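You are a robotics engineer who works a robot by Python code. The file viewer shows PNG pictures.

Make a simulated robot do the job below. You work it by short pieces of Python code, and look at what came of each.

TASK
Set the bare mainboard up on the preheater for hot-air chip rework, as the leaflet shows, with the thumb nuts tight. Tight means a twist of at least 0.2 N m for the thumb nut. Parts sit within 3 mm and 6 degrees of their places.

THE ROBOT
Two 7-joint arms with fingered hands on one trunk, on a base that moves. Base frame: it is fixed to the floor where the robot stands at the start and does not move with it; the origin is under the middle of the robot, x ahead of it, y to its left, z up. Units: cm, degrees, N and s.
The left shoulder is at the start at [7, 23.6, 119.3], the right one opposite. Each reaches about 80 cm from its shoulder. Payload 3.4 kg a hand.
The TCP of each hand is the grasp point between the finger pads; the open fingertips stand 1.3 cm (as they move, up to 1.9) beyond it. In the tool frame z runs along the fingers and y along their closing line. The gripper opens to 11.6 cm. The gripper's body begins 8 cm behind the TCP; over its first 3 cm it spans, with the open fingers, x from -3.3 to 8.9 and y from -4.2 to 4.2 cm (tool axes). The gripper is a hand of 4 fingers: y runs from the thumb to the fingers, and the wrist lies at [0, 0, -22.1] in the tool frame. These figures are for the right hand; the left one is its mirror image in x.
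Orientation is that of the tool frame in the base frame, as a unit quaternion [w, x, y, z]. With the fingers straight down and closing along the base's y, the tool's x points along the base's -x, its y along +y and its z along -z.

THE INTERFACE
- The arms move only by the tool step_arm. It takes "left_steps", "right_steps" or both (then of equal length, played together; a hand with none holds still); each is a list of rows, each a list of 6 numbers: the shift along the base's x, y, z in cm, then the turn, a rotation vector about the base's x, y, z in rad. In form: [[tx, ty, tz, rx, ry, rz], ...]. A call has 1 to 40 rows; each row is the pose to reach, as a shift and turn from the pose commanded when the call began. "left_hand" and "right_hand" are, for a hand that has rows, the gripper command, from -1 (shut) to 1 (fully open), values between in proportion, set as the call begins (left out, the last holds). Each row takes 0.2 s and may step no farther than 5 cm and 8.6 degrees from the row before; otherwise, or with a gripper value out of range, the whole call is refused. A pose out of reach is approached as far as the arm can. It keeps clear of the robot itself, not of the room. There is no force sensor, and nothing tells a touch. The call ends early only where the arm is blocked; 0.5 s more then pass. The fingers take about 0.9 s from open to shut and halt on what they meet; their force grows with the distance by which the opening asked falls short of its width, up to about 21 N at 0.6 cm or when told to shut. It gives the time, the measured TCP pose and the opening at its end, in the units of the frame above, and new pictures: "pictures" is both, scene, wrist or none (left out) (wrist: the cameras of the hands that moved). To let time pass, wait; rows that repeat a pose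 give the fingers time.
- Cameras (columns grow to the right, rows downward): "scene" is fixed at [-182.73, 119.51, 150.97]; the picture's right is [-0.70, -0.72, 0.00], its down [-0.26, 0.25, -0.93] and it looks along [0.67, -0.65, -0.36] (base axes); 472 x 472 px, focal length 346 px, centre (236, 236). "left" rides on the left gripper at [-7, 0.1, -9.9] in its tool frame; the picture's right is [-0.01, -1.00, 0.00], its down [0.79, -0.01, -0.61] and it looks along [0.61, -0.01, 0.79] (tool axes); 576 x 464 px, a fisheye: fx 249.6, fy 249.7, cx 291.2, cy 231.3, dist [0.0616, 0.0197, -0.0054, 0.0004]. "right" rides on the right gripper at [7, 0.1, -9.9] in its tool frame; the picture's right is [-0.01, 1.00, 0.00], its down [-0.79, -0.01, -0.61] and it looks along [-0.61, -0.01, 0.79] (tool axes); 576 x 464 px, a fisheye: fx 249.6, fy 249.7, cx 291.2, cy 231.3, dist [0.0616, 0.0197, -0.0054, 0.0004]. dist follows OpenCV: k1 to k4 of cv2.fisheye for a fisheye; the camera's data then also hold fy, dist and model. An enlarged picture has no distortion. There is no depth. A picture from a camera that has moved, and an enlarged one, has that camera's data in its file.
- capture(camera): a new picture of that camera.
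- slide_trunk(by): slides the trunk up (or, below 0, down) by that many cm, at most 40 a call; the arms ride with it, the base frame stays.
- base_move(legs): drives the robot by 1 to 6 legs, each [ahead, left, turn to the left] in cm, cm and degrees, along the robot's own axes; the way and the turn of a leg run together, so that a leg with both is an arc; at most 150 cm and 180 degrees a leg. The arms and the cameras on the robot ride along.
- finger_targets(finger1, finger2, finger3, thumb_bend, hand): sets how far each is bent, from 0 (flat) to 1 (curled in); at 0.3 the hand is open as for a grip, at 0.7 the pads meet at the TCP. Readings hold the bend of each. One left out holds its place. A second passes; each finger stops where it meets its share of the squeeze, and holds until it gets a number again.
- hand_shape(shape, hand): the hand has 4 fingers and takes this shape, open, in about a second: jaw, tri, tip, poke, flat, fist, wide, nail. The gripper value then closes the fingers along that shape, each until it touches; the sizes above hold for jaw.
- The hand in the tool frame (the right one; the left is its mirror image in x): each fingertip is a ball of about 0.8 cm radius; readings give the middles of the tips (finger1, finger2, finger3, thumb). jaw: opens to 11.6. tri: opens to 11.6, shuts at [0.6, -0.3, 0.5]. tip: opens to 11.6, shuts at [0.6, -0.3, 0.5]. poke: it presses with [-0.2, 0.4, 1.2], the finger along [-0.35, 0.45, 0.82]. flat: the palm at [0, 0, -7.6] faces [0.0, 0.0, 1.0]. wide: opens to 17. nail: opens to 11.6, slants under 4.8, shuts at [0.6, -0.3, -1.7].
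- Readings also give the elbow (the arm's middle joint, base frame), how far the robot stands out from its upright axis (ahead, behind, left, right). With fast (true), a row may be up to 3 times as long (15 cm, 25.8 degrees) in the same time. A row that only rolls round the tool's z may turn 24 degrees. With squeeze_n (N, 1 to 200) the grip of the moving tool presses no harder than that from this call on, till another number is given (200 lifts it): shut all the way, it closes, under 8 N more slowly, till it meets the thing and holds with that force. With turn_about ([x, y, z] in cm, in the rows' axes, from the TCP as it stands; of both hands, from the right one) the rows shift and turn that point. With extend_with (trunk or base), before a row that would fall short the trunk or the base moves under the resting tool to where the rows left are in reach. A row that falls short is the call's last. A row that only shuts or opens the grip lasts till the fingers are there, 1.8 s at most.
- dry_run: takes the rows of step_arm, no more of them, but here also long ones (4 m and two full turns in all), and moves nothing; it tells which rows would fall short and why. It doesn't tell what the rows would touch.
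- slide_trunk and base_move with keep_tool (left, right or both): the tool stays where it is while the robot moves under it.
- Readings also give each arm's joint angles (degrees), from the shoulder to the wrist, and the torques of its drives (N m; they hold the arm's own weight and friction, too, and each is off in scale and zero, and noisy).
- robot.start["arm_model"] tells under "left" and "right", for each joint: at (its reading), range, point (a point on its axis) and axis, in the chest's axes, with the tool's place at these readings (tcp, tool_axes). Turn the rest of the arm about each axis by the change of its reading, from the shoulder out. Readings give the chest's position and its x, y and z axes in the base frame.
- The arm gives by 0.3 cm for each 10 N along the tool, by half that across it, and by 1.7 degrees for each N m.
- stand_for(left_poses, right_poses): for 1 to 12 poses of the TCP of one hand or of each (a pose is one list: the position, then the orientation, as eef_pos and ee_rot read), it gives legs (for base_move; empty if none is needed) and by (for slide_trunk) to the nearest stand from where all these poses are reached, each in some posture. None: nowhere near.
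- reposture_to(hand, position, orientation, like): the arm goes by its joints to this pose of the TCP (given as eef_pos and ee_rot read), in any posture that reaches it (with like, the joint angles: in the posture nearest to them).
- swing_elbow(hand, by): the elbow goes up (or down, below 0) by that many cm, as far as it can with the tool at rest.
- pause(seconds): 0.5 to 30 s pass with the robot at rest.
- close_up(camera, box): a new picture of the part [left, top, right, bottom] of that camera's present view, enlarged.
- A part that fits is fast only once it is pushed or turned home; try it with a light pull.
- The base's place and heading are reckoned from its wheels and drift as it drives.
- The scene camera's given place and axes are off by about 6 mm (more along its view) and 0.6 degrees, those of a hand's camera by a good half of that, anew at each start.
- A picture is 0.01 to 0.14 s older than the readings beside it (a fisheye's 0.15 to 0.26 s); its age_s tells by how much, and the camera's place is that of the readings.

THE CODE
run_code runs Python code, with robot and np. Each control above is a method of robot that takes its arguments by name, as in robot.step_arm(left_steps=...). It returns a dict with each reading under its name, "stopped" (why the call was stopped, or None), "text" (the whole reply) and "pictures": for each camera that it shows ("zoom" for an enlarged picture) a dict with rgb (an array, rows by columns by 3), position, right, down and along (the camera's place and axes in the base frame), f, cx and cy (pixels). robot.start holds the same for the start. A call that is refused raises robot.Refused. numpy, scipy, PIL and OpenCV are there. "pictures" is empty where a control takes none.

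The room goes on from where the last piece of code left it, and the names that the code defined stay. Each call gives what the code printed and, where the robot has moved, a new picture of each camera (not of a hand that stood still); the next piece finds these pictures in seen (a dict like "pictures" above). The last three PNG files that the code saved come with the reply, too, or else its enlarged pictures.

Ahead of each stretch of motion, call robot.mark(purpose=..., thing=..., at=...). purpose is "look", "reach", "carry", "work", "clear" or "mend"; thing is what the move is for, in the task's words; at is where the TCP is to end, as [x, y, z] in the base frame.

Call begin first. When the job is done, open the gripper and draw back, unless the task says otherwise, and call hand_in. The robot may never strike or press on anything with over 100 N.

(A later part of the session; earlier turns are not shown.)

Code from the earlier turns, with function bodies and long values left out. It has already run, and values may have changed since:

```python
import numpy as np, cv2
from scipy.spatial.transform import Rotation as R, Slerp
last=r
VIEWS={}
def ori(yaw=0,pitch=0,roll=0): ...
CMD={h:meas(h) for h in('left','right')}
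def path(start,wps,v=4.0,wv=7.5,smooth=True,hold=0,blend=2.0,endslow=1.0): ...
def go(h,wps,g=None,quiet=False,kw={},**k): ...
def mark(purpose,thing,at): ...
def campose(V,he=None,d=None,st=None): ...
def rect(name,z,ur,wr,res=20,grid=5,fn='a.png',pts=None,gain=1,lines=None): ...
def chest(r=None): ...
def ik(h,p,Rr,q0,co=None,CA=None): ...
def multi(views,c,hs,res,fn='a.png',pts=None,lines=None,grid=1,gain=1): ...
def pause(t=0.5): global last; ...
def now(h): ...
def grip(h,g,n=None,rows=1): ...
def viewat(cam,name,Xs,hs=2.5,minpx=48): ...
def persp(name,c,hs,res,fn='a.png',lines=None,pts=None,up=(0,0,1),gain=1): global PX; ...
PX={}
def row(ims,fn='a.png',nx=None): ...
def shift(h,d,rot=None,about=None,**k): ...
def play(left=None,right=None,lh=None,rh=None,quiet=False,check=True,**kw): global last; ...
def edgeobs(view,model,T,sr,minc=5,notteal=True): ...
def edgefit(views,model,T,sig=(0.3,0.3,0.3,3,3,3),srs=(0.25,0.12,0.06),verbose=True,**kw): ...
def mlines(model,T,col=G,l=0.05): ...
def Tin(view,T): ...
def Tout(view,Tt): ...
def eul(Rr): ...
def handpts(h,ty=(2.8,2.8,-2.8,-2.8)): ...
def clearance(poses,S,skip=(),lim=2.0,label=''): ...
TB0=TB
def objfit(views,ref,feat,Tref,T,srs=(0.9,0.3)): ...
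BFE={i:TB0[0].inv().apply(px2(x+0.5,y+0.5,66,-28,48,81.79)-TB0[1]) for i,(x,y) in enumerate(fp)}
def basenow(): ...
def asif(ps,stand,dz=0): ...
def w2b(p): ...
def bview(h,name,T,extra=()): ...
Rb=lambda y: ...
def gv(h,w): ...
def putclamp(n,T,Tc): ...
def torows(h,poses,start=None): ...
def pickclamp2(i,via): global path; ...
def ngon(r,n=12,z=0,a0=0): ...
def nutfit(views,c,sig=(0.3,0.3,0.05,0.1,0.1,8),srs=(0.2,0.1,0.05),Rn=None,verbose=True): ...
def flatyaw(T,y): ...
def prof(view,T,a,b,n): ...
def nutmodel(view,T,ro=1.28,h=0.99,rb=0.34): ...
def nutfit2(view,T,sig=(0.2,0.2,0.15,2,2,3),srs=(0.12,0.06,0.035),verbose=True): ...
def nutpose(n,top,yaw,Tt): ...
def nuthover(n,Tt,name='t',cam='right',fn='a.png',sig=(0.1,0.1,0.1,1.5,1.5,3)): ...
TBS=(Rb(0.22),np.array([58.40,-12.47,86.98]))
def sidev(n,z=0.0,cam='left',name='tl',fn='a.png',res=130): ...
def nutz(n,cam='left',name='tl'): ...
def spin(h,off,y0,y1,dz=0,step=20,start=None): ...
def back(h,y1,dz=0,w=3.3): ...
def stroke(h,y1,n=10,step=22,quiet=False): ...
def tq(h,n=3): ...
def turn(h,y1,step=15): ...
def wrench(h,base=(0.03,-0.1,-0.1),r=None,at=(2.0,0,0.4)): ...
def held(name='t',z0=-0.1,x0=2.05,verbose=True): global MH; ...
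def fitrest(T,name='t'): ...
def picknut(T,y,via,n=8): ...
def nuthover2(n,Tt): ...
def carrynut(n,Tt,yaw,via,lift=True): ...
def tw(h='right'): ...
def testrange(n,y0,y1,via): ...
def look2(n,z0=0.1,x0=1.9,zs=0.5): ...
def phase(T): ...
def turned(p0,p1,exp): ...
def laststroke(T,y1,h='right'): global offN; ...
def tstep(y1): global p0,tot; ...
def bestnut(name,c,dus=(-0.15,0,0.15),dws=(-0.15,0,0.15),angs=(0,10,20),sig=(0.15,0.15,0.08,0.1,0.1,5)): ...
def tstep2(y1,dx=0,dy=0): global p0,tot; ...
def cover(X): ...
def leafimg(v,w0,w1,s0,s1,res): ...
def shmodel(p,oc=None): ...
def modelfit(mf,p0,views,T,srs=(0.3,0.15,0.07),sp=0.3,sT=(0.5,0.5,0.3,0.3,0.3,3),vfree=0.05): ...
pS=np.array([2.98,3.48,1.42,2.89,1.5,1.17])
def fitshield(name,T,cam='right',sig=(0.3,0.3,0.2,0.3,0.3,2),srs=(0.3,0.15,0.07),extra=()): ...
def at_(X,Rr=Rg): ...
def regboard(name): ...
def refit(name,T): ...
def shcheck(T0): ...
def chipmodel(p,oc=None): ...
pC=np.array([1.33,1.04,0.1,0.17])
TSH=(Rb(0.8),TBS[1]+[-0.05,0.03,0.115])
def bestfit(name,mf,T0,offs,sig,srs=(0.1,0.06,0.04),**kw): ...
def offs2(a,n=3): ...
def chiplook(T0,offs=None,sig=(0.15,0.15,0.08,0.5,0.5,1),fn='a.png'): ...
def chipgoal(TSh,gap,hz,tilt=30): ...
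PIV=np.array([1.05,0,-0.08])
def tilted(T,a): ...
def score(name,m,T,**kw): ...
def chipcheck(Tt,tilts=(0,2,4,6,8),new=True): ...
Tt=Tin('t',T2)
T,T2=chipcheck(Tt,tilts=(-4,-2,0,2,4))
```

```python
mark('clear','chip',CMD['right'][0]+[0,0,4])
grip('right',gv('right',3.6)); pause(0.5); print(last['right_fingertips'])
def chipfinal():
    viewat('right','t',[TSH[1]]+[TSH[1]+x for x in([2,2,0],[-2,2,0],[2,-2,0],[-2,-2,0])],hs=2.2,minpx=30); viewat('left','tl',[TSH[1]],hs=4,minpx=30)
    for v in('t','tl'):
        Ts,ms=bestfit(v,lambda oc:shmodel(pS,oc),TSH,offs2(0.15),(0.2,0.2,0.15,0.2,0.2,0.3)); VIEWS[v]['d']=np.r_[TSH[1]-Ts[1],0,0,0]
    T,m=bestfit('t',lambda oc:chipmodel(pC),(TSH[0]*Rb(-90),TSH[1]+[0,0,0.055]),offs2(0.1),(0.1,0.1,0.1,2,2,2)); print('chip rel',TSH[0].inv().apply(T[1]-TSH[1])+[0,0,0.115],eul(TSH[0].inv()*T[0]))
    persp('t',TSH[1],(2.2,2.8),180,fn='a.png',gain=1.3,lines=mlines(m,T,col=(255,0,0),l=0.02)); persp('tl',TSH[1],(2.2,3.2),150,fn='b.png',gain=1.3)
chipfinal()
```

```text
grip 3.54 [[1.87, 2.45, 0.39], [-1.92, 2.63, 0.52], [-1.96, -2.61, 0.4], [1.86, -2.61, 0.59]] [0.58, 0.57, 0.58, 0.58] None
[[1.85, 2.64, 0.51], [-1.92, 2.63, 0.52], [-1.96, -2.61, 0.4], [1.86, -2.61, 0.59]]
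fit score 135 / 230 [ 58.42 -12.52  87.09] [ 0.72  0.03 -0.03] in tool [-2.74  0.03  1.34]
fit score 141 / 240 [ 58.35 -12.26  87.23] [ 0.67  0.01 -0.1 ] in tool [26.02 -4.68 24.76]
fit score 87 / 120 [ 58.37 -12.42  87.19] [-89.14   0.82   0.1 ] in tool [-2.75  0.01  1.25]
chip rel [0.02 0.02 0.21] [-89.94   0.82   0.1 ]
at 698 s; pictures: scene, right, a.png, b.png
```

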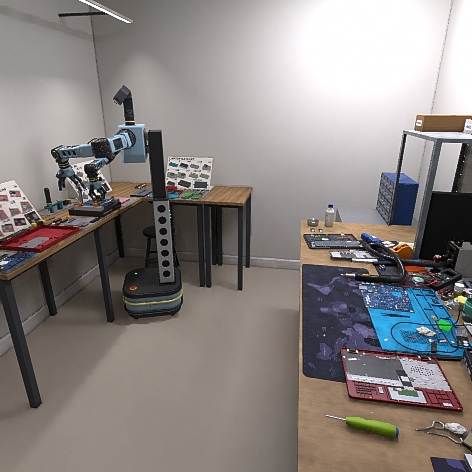

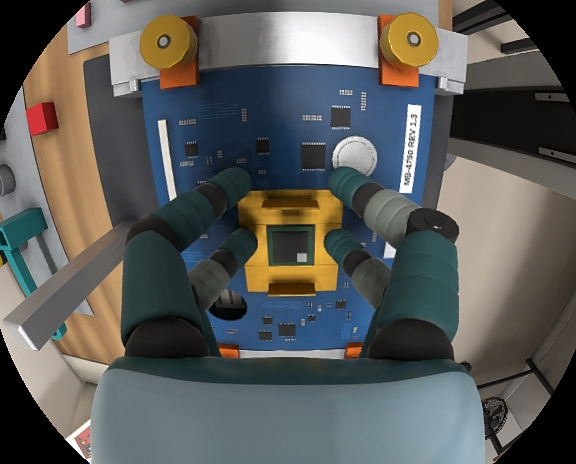

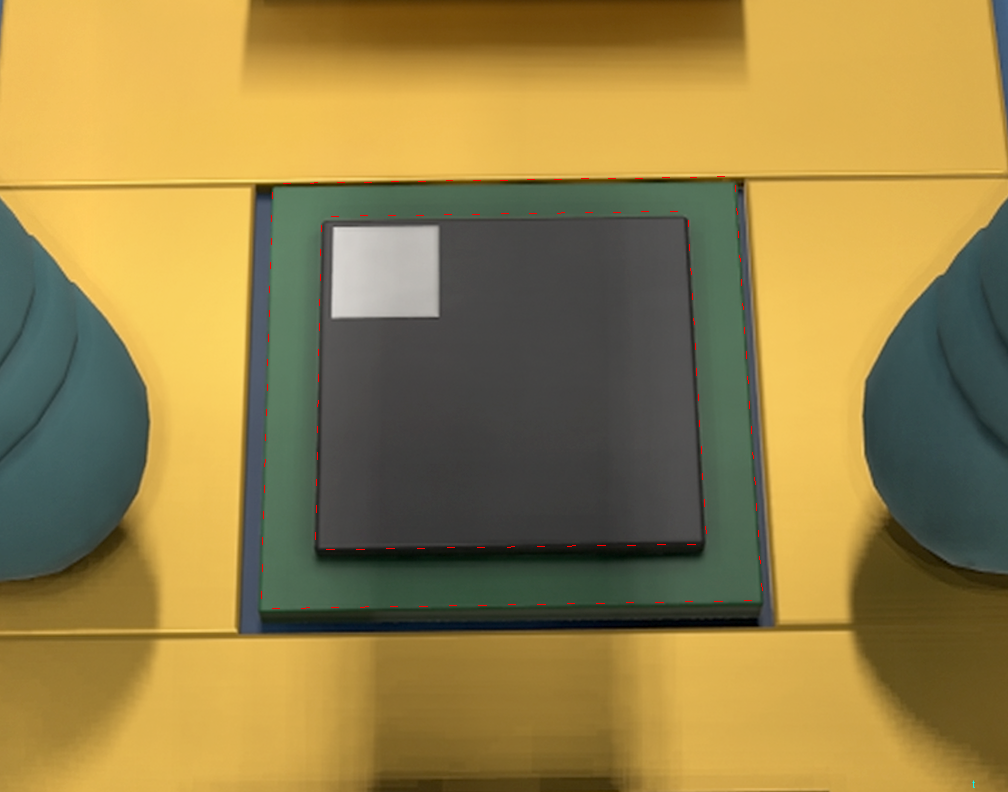

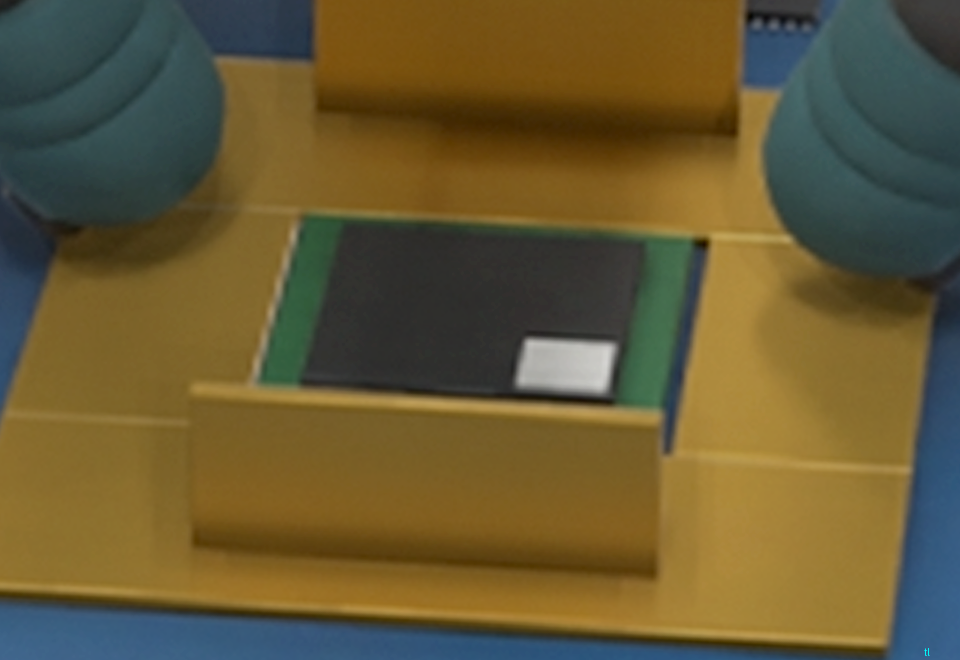

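```python
pts=[[91.5,-23,82],[91.2,-27,82],[91.7,-17.3,83],[94.7,-8.7,84],[94.7,-8.7,92],[88.3,-12,83],[88.3,-3,84],[82.3,-22.7,81],[70.8,-12.5,94],[70.8,-12.5,87],[68.3,-7.2,85]]
bview('right','R24',TBS,extra=pts); bview('left','L16',TBS,extra=pts)
viewat('left','L16',[TBS[1]+x for x in([5,5,0],[6,-3,0],[0,-4,0],[-6,-3,0],[0,8,0],[-5,5,0],[0,0,0],[-7,-7,0],[7,8,0])]+pts,hs=2.5,minpx=36)
for v in('R24','L16'):
    Tb=objfit([v],'R14',BFE,TB0,TBS,srs=(0.5,0.25)); print(v,Tb[1]-TBS[1],eul(Tb[0]))
c=[90,-15,84]
row([persp(v,c,(11,18),26,fn=None,gain=1.2) for v in('R24','L16','R22','L9','R1','L15')],nx=2)
```

```text
objfit 18/18 rms 0.006
R24 [ 0.09 -0.07 -0.01] [ 0.72 -0.11  0.07]
objfit 16/16 rms 0.012
L16 [ 0.04 -0.05  0.06] [ 0.67 -0.07 -0.01]
at 698 s; pictures: a.png
```

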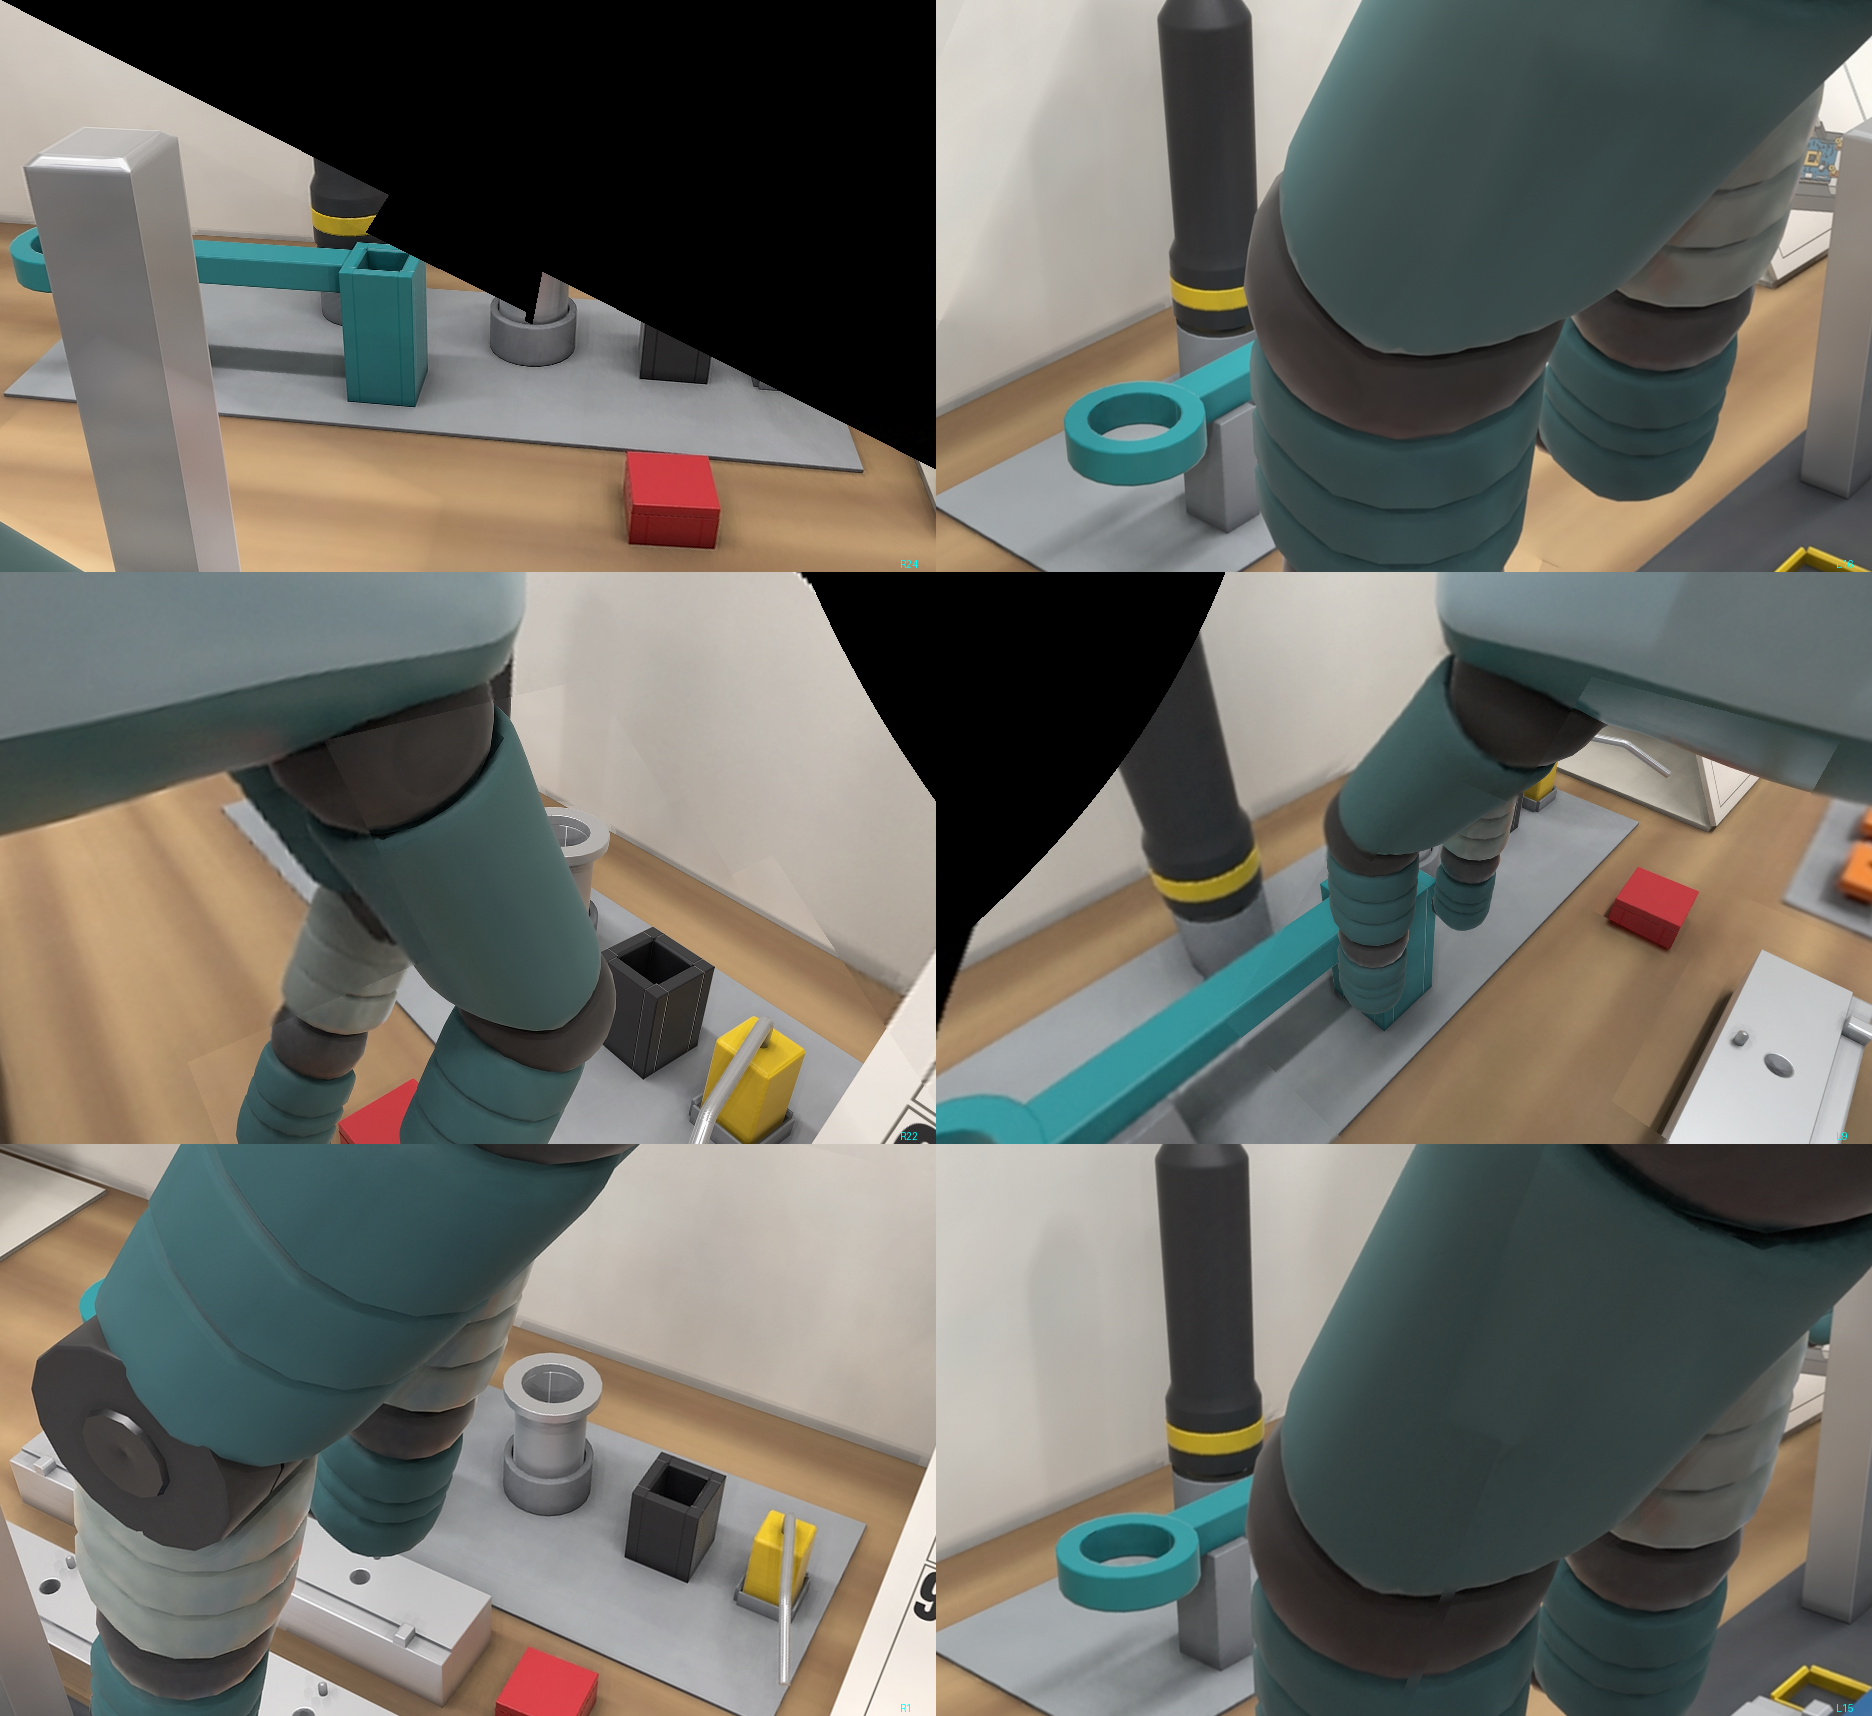

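```python
RAYS={}
def pv(views,c,hs,res,nx=None,fn='a.png',lines=None,pts=None,gain=1.3):
    ims=[]; nx=nx or len(views); global LAY; LAY=[]
    for i,v in enumerate(views):
        L=lines(v) if callable(lines) else lines
        im=persp(v,c,hs,res,fn=None,gain=gain,lines=L,pts=pts); ims.append(im); w,h=im.size
        LAY.append((v,(i%nx)*w,(i//nx)*h,w,h,PX[v],campose(VIEWS[v])[0].copy()))
    row(ims,fn=fn,nx=nx)
def pray(x,y):
    for v,x0,y0,w,h,f,o in LAY:
        if x0<=x<x0+w and y0<=y<y0+h:
            d=f(x-x0,y-y0)-o; return o,d/np.linalg.norm(d)
def ptri(*xy):
    rs=[pray(*p) for p in xy]; A=sum(np.eye(3)-np.outer(d,d) for o,d in rs); b=sum((np.eye(3)-np.outer(d,d))@o for o,d in rs); X=np.linalg.solve(A,b)
    return np.round(X,2),np.round([np.linalg.norm(np.cross(X-o,d)) for o,d in rs],2)
def pz(xy,z):
    o,d=pray(*xy); return np.round(o+d*(z-o[2])/d[2],2)
print(cover([91.2,-27.4,83]),cover([91.5,-23,83]),cover([87,-28.5,84]))
pv(['R1','R22','R14','L9','L4','R3'],[90,-26,82.5],(5,6),50,nx=3)
```

```text
[('R22', np.float64(42.9), [76.0, -35.0, 99.0]), ('L4', np.float64(39.4), [81.0, -1.0, 98.0]), ('R1', np.float64(29.2), [59.0, -33.0, 115.0]), ('R14', np.float64(25.3), [64.0, -51.0, 113.0]), ('R3', np.float64(22.8), [66.0, -51.0, 113.0]), ('L16', np.float64(21.9), [53.0, 29.0, 112.0]), ('R2', np.float64(18.9), [58.0, -58.0, 113.0]), ('L15', np.float64(15.8), [53.0, 29.0, 108.0]), ('L13', np.float64(15.6), [62.0, 6.0, 107.0]), ('R20', np.float64(11.1), [38.0, -59.0, 98.0]), ('L1', np.float64(7.3), [73.0, 8.0, 120.0]), ('L2', np.float64(6.7), [74.0, 16.0, 120.0]), ('R21', np.float64(6.0), [45.0, -25.0, 102.0])] [('R22', np.float64(39.5), [76.0, -35.0, 99.0]), ('R1', np.float64(28.6), [59.0, -33.0, 115.0]), ('R14', np.float64(24.0), [64.0, -51.0, 113.0]),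 ('L16', np.float64(22.9), [53.0, 29.0, 112.0]), ('R3', np.float64(21.5), [66.0, -51.0, 113.0]), ('R11', np.float64(20.7), [59.0, -54.0, 103.0]), ('R2', np.float64(17.9), [58.0, -58.0, 113.0]), ('L15', np.float64(16.5), [53.0, 29.0, 108.0]), ('L13', np.float64(16.4), [62.0, 6.0, 107.0]), ('R18', np.float64(15.0), [54.0, -44.0, 92.0]), ('R16', np.float64(14.8), [54.0, -44.0, 92.0]), ('R20', np.float64(10.7), [38.0, -59.0, 98.0]), ('L1', np.float64(7.7), [73.0, 8.0, 120.0]), ('L2', np.float64(7.1), [74.0, 16.0, 120.0]), ('R21', np.float64(5.9), [45.0, -25.0, 102.0])] [('R22', np.float64(54.8), [76.0, -35.0, 99.0]), ('L9', np.float64(43.4), [80.0, -4.0, 97.0]), ('L7', np.float64(42.4), [81.0, -0.0, 97.0]), ('L10', np.float64(41.2), [80.0, -4.0, 92.0]), ('L4', np.float64(40.1), [81.0, -1.0, 98.0]), ('R1', np.float64(32.7), [59.0, -33.0, 115.0]), ('R14', np.float64(27.4), [64.0, -51.0, 113.0]), ('R3', np.float64(24.6), [66.0, -51.0, 113.0]), ('L16', np.float64(24.2), [53.0, 29.0, 112.0]), ('R11', np.float64(24.0), [59.0, -54.0, 103.0]), ('R2', np.float64(20.2), [58.0, -58.0, 113.0]), ('t2', np.float64(18.8), [48.0, -2.0, 101.0]), ('R18', np.float64(17.6), [54.0, -44.0, 92.0]), ('L13', np.float64(16.2), [62.0, 6.0, 107.0]), ('L15', np.float64(16.2), [53.0, 29.0, 108.0]), ('R20', np.float64(11.9), [38.0, -59.0, 98.0]), ('L1', np.float64(7.5), [73.0, 8.0, 120.0]), ('L2', np.float64(6.8), [74.0, 16.0, 120.0]), ('R21', np.float64(6.5), [45.0, -25.0, 102.0])]
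at 698 s; pictures: a.png
```

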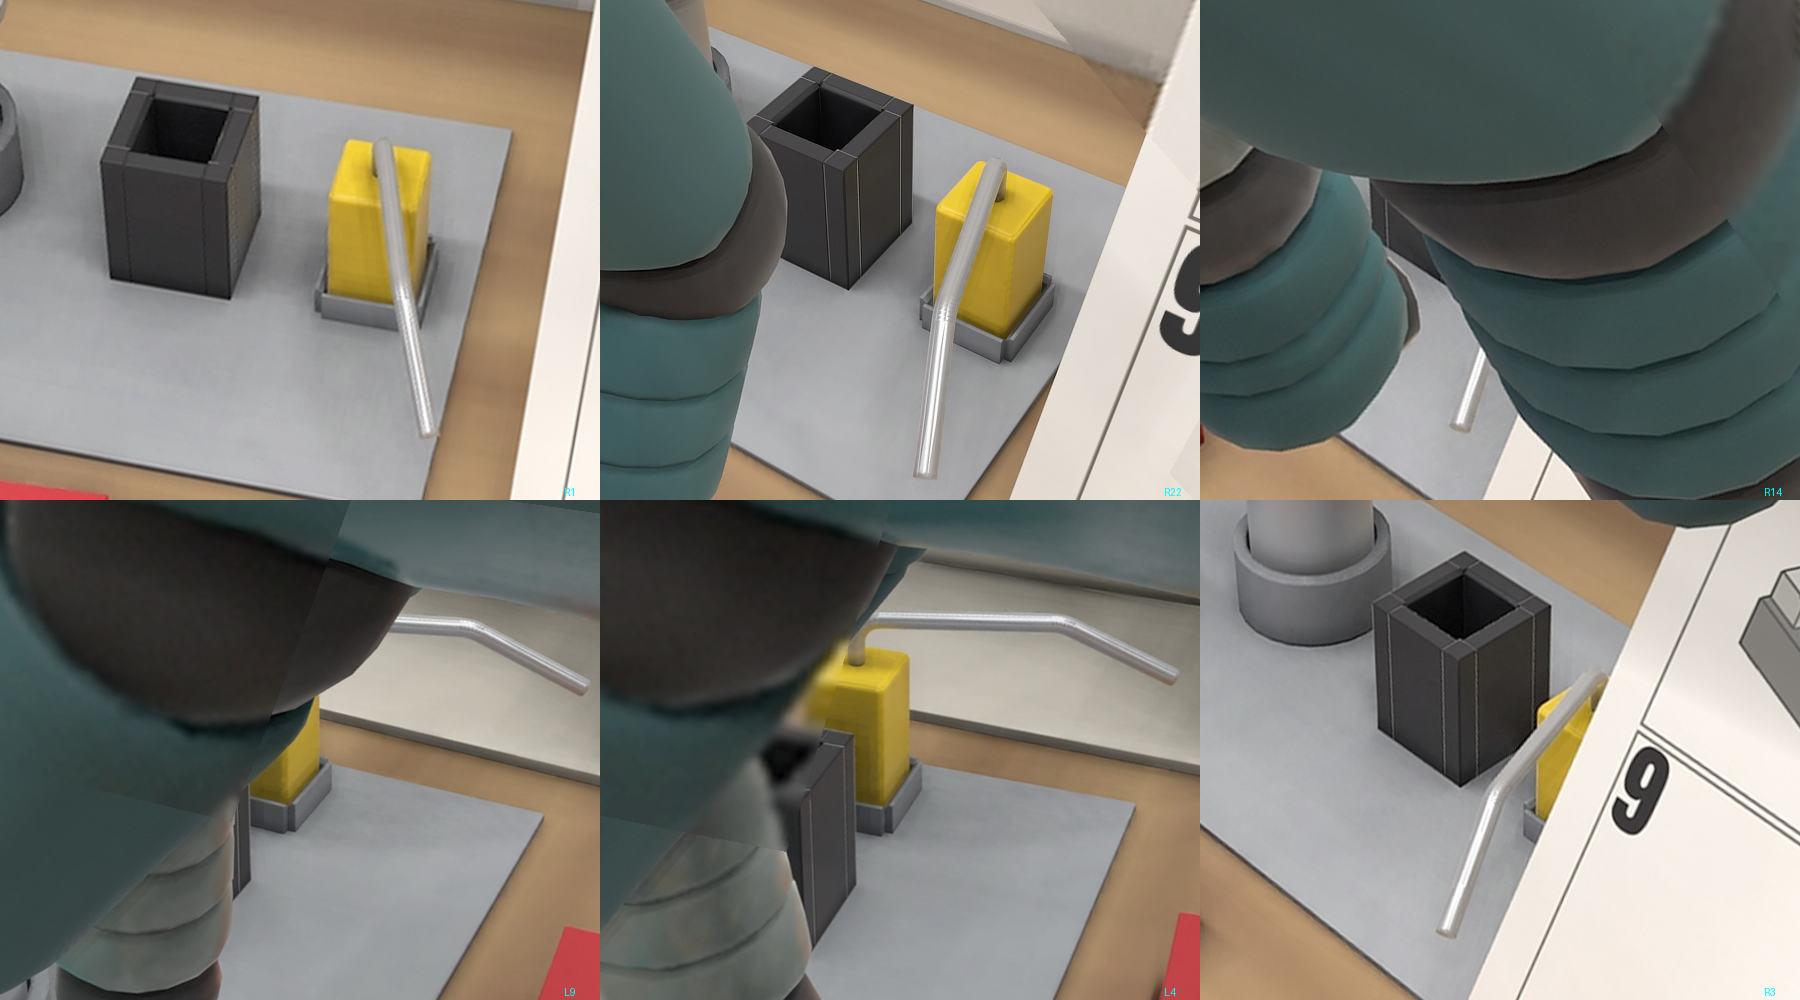

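```python
print('sleeve top NR',ptri((229,183),(846,168),(1459,659)))
print('sleeve top FR',ptri((259,97),(913,106),(1550,606)))
print('sleeve top FL',ptri((135,77),(815,68),(1464,552)))
print('sleeve top NL',ptri((101,162),(1373,606)))
print('sleeve bot NR',ptri((229,298),(848,289),(1460,786)))
print('probe top NR',ptri((412,208),(1005,238),(908,655)))
print('probe top NL',ptri((330,198),(936,208),(877,697),(1538,712)))
print('probe top FR',ptri((431,154),(1053,188)))
print('probe top FL',ptri((348,141),(982,162)))
print('wire top',ptri((382,148),(995,168),(872,620),(1594,682)))
print('wire bend',ptri((401,295),(944,312),(470,626),(1063,623),(1494,795)))
print('wire tip',ptri((429,433),(926,474),(1460,428),(587,688),(1174,678),(1446,933)))
print('holder bot NR',ptri((422,331),(1004,363)))
for a in([(512,470),(580,100)],[(1012,497),(1195,20)],[(1460,997),(1672,535)]):
    r=[pray(*p) for p in a]; n=np.cross(r[0][1],r[1][1]); print(n/np.linalg.norm(n),r[0][0])
pl=[]
for a in([(512,470),(580,100)],[(1012,497),(1195,20)],[(1460,997),(1672,535)]):
    r=[pray(*p) for p in a]; n=np.cross(r[0][1],r[1][1]); n/=np.linalg.norm(n); pl.append((n,n@r[0][0]))
for z in(81,85,90,95,100):
    A=np.array([p[0][:2] for p in pl]); b=np.array([p[1]-p[0][2]*z for p in pl]); print(z,np.linalg.lstsq(A,b,rcond=None)[0])
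```

```text
sleeve top NR (array([ 90.33, -24.49,  83.73]), array([0.02, 0.03, 0.03]))
sleeve top FR (array([ 92.97, -24.43,  83.62]), array([0.03, 0.06, 0.03]))
sleeve top FL (array([ 93.08, -21.74,  83.52]), array([0.04, 0.07, 0.04]))
sleeve top NL (array([ 90.39, -21.81,  83.6 ]), array([0.02, 0.02]))
sleeve bot NR (array([ 90.38, -24.4 ,  80.21]), array([0.04, 0.06, 0.01]))
probe top NR (array([ 90.56, -28.09,  83.52]), array([0.08, 0.08, 0.01]))
probe top NL (array([ 90.65, -26.45,  83.37]), array([0.05, 0.02, 0.02, 0.01]))
probe top FR (array([ 92.19, -28.2 ,  83.57]), array([0.01, 0.01]))
probe top FL (array([ 92.54, -26.41,  83.21]), array([0.02, 0.02]))
wire top (array([ 91.12, -27.44,  84.51]), array([0.06, 0.02, 0.02, 0.05]))
wire bend (array([ 87.4 , -28.56,  84.58]), array([0.04, 0.04, 0.07, 0.02, 0.02]))
wire tip (array([ 85.24, -29.55,  83.27]), array([0.06, 0.02, 0.02, 0.07, 0.06, 0.02]))
holder bot NR (array([ 89.83, -28.6 ,  80.87]), array([0.03, 0.03]))
[ 0.03 -1.   -0.05] [ 59.07 -33.34 115.41]
[ 0.19 -0.97 -0.14] [ 76.07 -34.97  98.58]
[ 0.45 -0.84 -0.29] [ 66.05 -50.92 112.88]
81 [ 82.43 -31.14]
85 [ 84.82 -31.25]
90 [ 87.8  -31.39]
95 [ 90.79 -31.54]
100 [ 93.78 -31.68]
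at 698 s; pictures: none, as the robot has not moved
```

```python
print(cover([68.3,-7.2,85])[:10]); print(cover([70.8,-12.5,96])[:10])
pv(['L16','R24','L13','L15','L9','L4'],[68.5,-7.5,85],(3.2,3.8),75,nx=3,gain=1.5)
```

```text
[('L14', np.float64(71.3), [64.0, -13.0, 103.0]), ('R24', np.float64(57.1), [58.0, -20.0, 100.0]), ('L8', np.float64(55.8), [50.0, -3.0, 102.0]), ('t2', np.float64(50.1), [48.0, -2.0, 101.0]), ('L13', np.float64(39.6), [62.0, 6.0, 107.0]), ('L16', np.float64(39.4), [53.0, 29.0, 112.0]), ('R21', np.float64(36.4), [45.0, -25.0, 102.0]), ('L6', np.float64(36.1), [81.0, -1.0, 93.0]), ('L5', np.float64(36.0), [81.0, -1.0, 93.0]), ('L4', np.float64(30.2), [81.0, -1.0, 98.0])]
[('L13', np.float64(43.0), [62.0, 6.0, 107.0]), ('L16', np.float64(34.5), [53.0, 29.0, 112.0]), ('R14', np.float64(30.6), [64.0, -51.0, 113.0]), ('L15', np.float64(27.7), [53.0, 29.0, 108.0]), ('L1', np.float64(27.0), [73.0, 8.0, 120.0]), ('R1', np.float64(23.6), [59.0, -33.0, 115.0]), ('L2', np.float64(22.0), [74.0, 16.0, 120.0]), ('R24', np.float64(19.4), [58.0, -20.0, 100.0]), ('S1', np.float64(15.2), [-80.0, 203.0, 151.0])]
at 698 s; pictures: a.png
```

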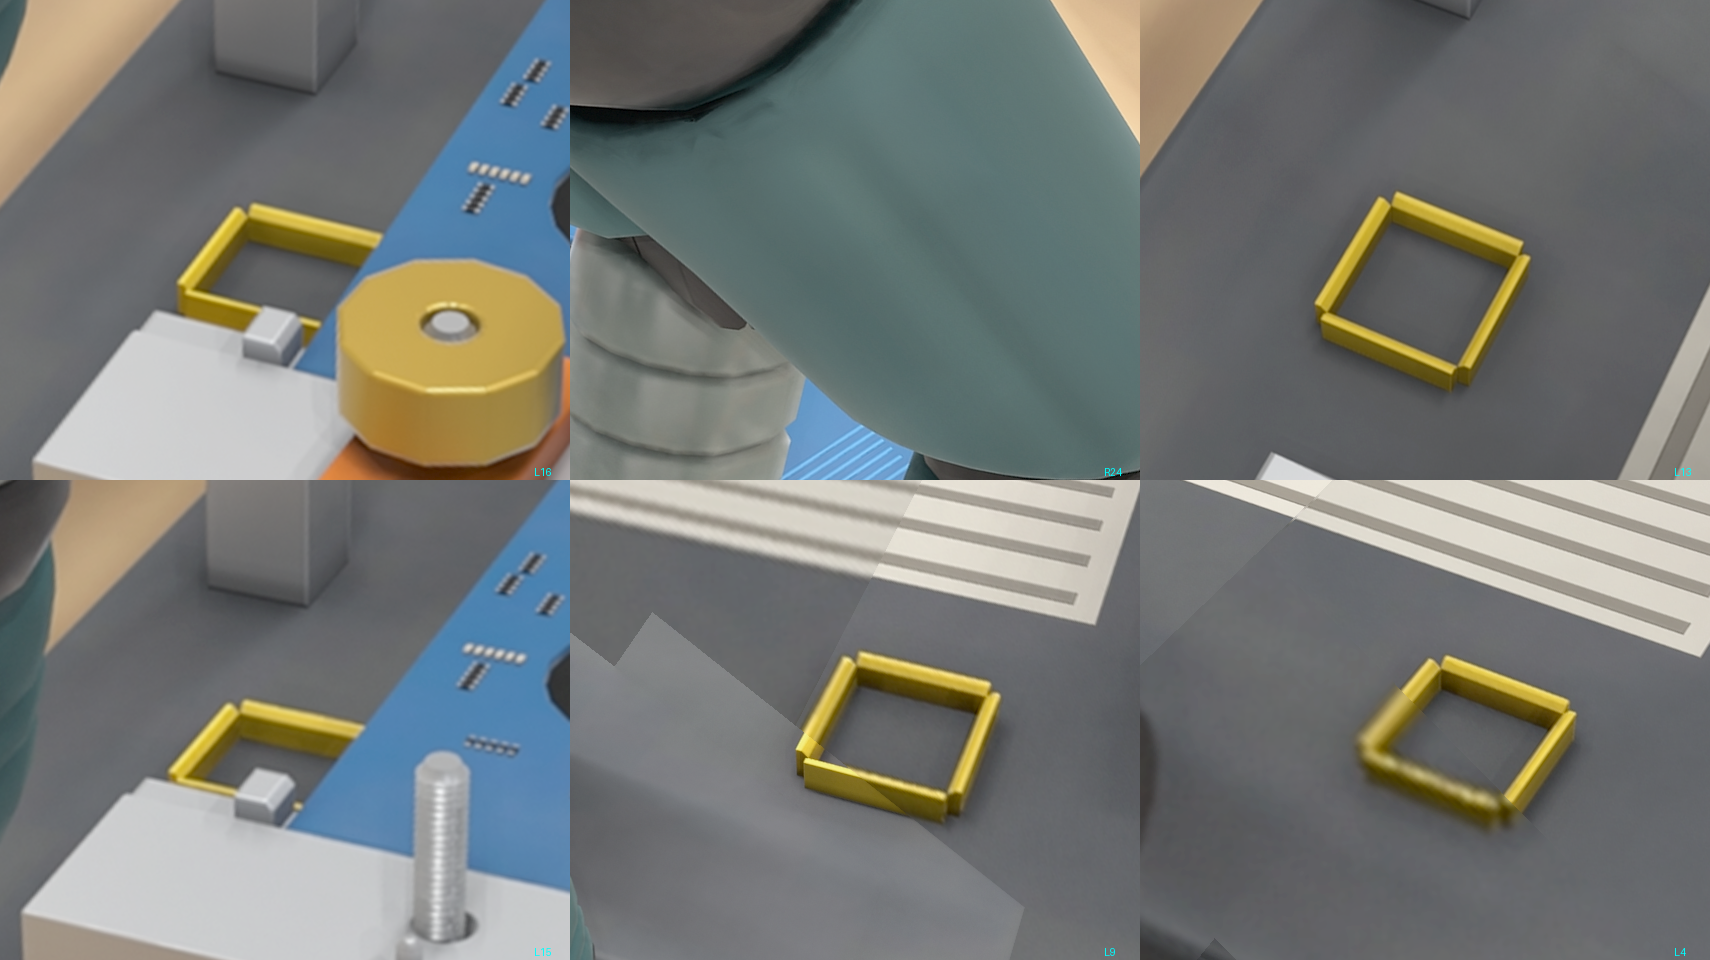

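```python
print('outer top corner of right wall, far end',ptri((250,205),(1397,192),(243,701)))
print('right wall near end',ptri((1523,242),(849,657),(1434,660)))
print('near wall right end',ptri((1530,256),(859,653),(1444,657)))
print('near wall left end',ptri((1470,368),(991,682),(1570,702)))
print('left wall near end',ptri((1452,372),(1000,693),(1576,712)))
print('left wall far end',ptri((1322,315),(960,795)))
print('far wall left end top',ptri((1315,304),(946,797)))
print('far wall left end bottom',ptri((1317,318),(945,821)))
print('board far edge',pz((540,0),86.98),pz((400,215),86.98),pz((300,365),86.98))
print('post bottom',ptri((316,92),(308,604),(1469,17)),pz((215,71),84.45),pz((316,92),84.45),pz((356,42),84.45))
viewat('right','t3',[[68.3,-7.2,85],[66.5,-7,87],[66.5,-12,87]],hs=3)
multi(['L13','L14','L9','L8'],[68.3,-7.2,84.95],(2.2,2.2),130,grid=1)
```

```text
outer top corner of right wall, far end (array([69.29, -8.12, 84.86]), array([0.09, 0.07, 0.11]))
right wall near end (array([67.31, -8.03, 84.95]), array([0.03, 0.02, 0.02]))
near wall right end (array([67.15, -7.93, 84.91]), array([0.  , 0.02, 0.02]))
near wall left end (array([67.13, -6.  , 84.93]), array([0.02, 0.02, 0.02]))
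left wall near end (array([67.31, -5.83, 84.96]), array([0.02, 0.02, 0.01]))
left wall far end (array([69.22, -5.86, 84.91]), array([0.04, 0.04]))
far wall left end top (array([69.36, -5.98, 84.95]), array([0.01, 0.01]))
far wall left end bottom (array([69.38, -5.99, 84.53]), array([0.04, 0.04]))
board far edge [ 66.43 -11.54  86.98] [66.26 -5.92 86.98] [66.18 -2.54 86.98]
post bottom (array([ 69.83, -11.67,  84.47]), array([0.1 , 0.11, 0.04])) [ 71.45 -11.82  84.45] [ 69.87 -11.87  84.45] [ 69.86 -13.37  84.45]
at 698 s; pictures: a.png
```

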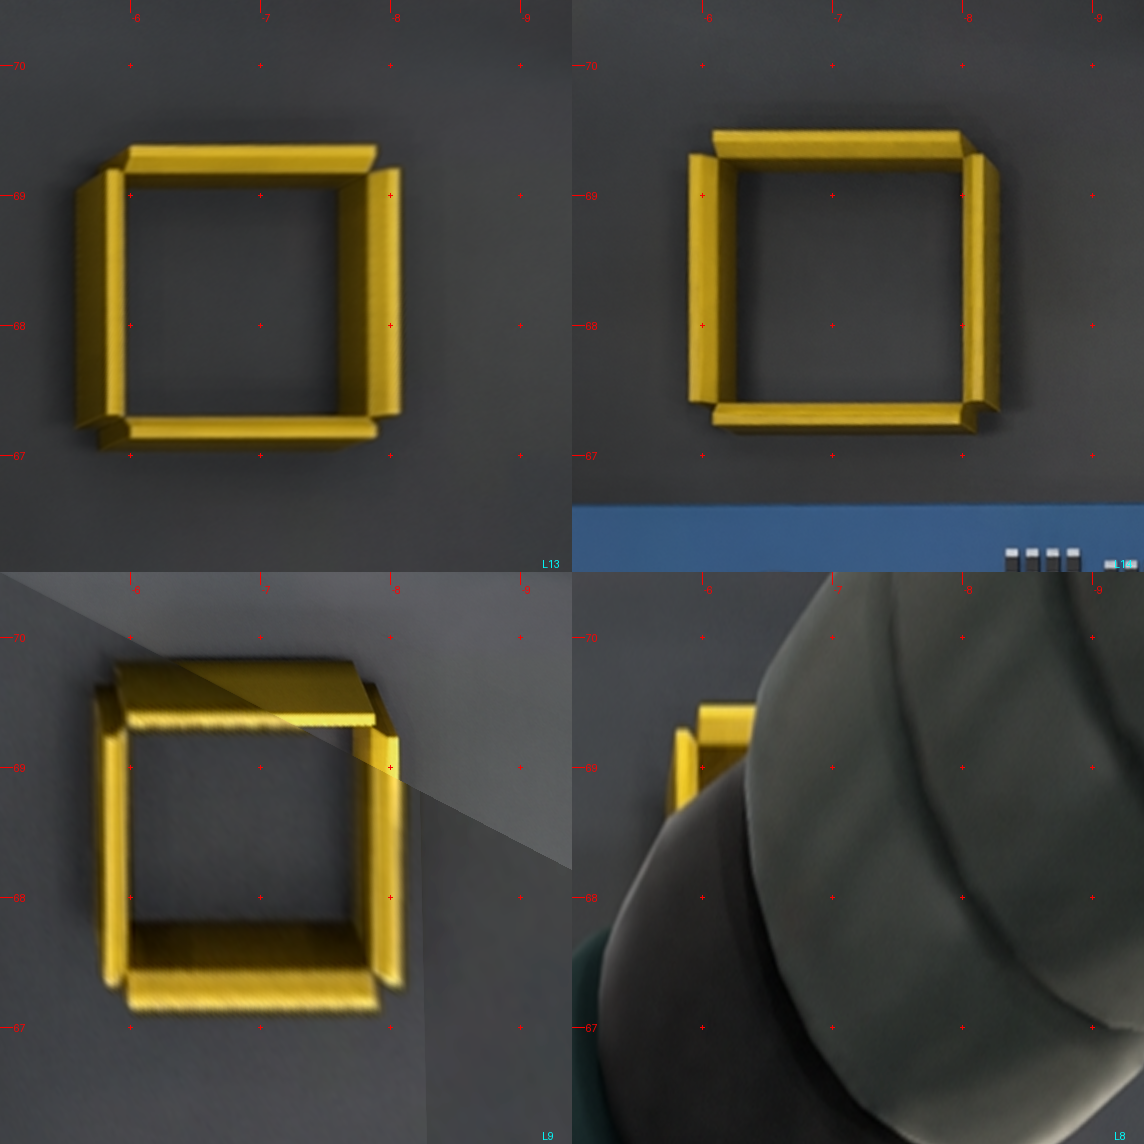

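```python
print(basenow(),last['right_joint angles'],last['left_joint angles'])
co,CA=chest(); print(co)
def reach2(h,stand,dz,poses,q0):
    co,CA=chest(); q=np.array(q0,float)
    for lab,p,Rr in poses:
        (pp,RR),=asif([(p,Rr)],stand,dz); q,e=ik(h,pp,RR,q,co,CA); print('  ',lab,np.round(q).astype(int).tolist(),round(e,2))
poses=[('mid',[62,-15,95.5],ori(180)),('via',[78,-22,97],ori(230)),('sleeve',[91.7,-21.2,83.6],ori(270)),('sleeve up',[91.7,-21.2,89],ori(270)),('post top',[70.7,-10.6,101],ori(270)),('post low',[70.7,-10.6,88.8],ori(270)),
('probe',[91.4,-25,83.5],ori(270,-8)),('frame',[68.3,-4.8,88.5],ori(270,-8)),('arm',[88.3,-6,85.5],ori(270)),('arm post',[66,-12.5,102],ori(360)),('arm90',[88.3,-6,85.5],ori(90)),('armpost180',[66,-12.5,102],ori(180)),('cap',[82,-21,81.7],ori(270)),('nozzle',[91.7,-17,86],ori(270)),('ring',[58.4,-12.5,100],ori(270)),('gun',[94.7,-8.7,95],ori(270)),('gun up',[94.7,-8.7,99],ori(270)),('gun ring',[58.4,-12.5,110],ori(270))]
for hd in(42,48):
    print(hd); reach2('right',(26.2,-21.4,hd),0,poses,last['right_joint angles']); reach2('left',(26.2,-21.4,hd),0,[('left',CMD['left'][0],CMD['left'][1])],last['left_joint angles'])
```

```text
(np.float64(26.20498512322824), np.float64(-21.306435366731183), np.float64(21.068336547207302)) [50.0, 21.4, -87.3, 102.8, -126.1, 98.3, 102.5] [76.5, 76.4, -84.7, 114.0, -81.9, 79.9, 15.6]
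[ 26.24 -21.07 131.27]
42
   mid [57, 64, -87, 134, -119, 81, 24] 0.0
   via [62, 81, -83, 116, -103, 74, -62] 0.0
   sleeve [55, 53, -83, 58, -97, 61, -132] 0.0
   sleeve up [59, 60, -82, 69, -98, 67, -128] 0.0
   post top [67, 60, -80, 118, -104, 87, -80] 0.0
   post low [57, 54, -87, 106, -116, 72, -82] 0.0
   probe [46, 63, -76, 65, -90, 54, -140] 0.0
   frame [48, 47, -78, 105, -124, 71, -80] 0.0
   arm [57, 30, -72, 46, -111, 71, -123] 0.0
   arm post [62, 62, -75, 130, -106, 90, -163] 0.0
   arm90 [56, 20, -145, 4, -162, -55, -170] 18.82
   armpost180 [84, -5, -145, 4, -162, -113, -170] 45.4
   cap [168, -21, -109, 142, -162, -28, -170] 71.0
   nozzle [168, -21, -132, 142, -162, -11, -170] 75.65
   ring [168, -21, -83, 142, -162, -33, -170] 51.37
   gun [168, -21, -140, 142, -162, 3, -170] 74.9
   gun up [168, -21, -141, 142, -162, 5, -170] 74.4
   gun ring [168, 40, -17, 142, -162, -89, -170] 39.84
   left [80, 38, -86, 89, -83, 85, 10] 0.0
48
   mid [55, 73, -87, 139, -120, 78, 27] 0.0
   via [59, 92, -83, 120, -102, 69, -61] 0.0
   sleeve [51, 63, -84, 66, -94, 57, -130] 0.0
   sleeve up [56, 70, -82, 75, -95, 63, -127] 0.0
   post top [64, 71, -78, 124, -104, 84, -79] 0.0
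   post low [53, 63, -86, 112, -117, 70, -79] 0.0
   probe [41, 72, -77, 70, -84, 48, -140] 0.0
   frame [45, 56, -77, 110, -124, 68, -76] 0.0
   arm [53, 42, -71, 57, -109, 70, -118] 0.0
   arm post [57, 73, -71, 135, -106, 87, -161] 0.0
   arm90 [54, 25, -145, 4, -162, -57, -170] 17.41
   armpost180 [81, 1, -145, 4, -162, -113, -170] 46.32
   cap [168, -21, -100, 142, -162, -37, -170] 69.23
   nozzle [168, -21, -130, 142, -162, -18, -170] 74.44
   ring [168, -21, -83, 142, -162, -35, -170] 49.0
   gun [168, -21, -142, 142, -162, -2, -170] 73.78
   gun up [168, -21, -143, 142, -162, -1, -170] 73.3
   gun ring [154, -21, 145, 142, -121, -55, -29] 13.05
   left [81, 27, -87, 81, -83, 86, 6] 0.0
at 698 s; pictures: none, as the robot has not moved
```

```python
P,Q=CMD['right']; mid=(np.array([63,-15,96.0]),ori(170,0))
mark('clear','chip',mid[0])
ps=path(CMD['right'],[(P+[0,0,3.5],ori(95,-10)),mid],v=3,wv=8,blend=1.5)
clearance(ps[2:],handpts('right',(2.6,2.6,-2.6,-2.6)),lim=3)
play(right=ps); pause(0.5)
bview('right','R25',TBS,extra=[[68.3,-7,85],[70.7,-12.5,85],[64,-23.6,88],[53,-23.6,88],[64,-1.3,88],[53,-1.3,88]]); Tb1=objfit(['R25'],'R14',BFE,TB0,TBS,srs=(0.5,0.25)); print(Tb1[1]-TBS[1],eul(Tb1[0]))
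rect('R25',87.4,(48,72),(-27,2),res=45,grid=0,gain=1.2)
```

```text
clearances (cm,row): {'shield': (2.8, 0)}
t=700.6 right: p=[ 63.04 -15.11  96.06] ypr=[170.01  -0.2    0.16] dcmd=[ 0.04 -0.11  0.06] drot=[-0.19 -0.17  0.01] w=3.55 q=[64.8, 34.8, -88.7, 114.9, -114.5, 87.0, 21.4] tq=[11.41, -0.39, 5.79, 1.79, 0.1, -0.12, -0.12] stop=None
objfit 21/21 rms 0.005
[ 0.07  0.06 -0.  ] [ 0.69 -0.03 -0.05]
at 701 s; pictures: scene, right, a.png
```

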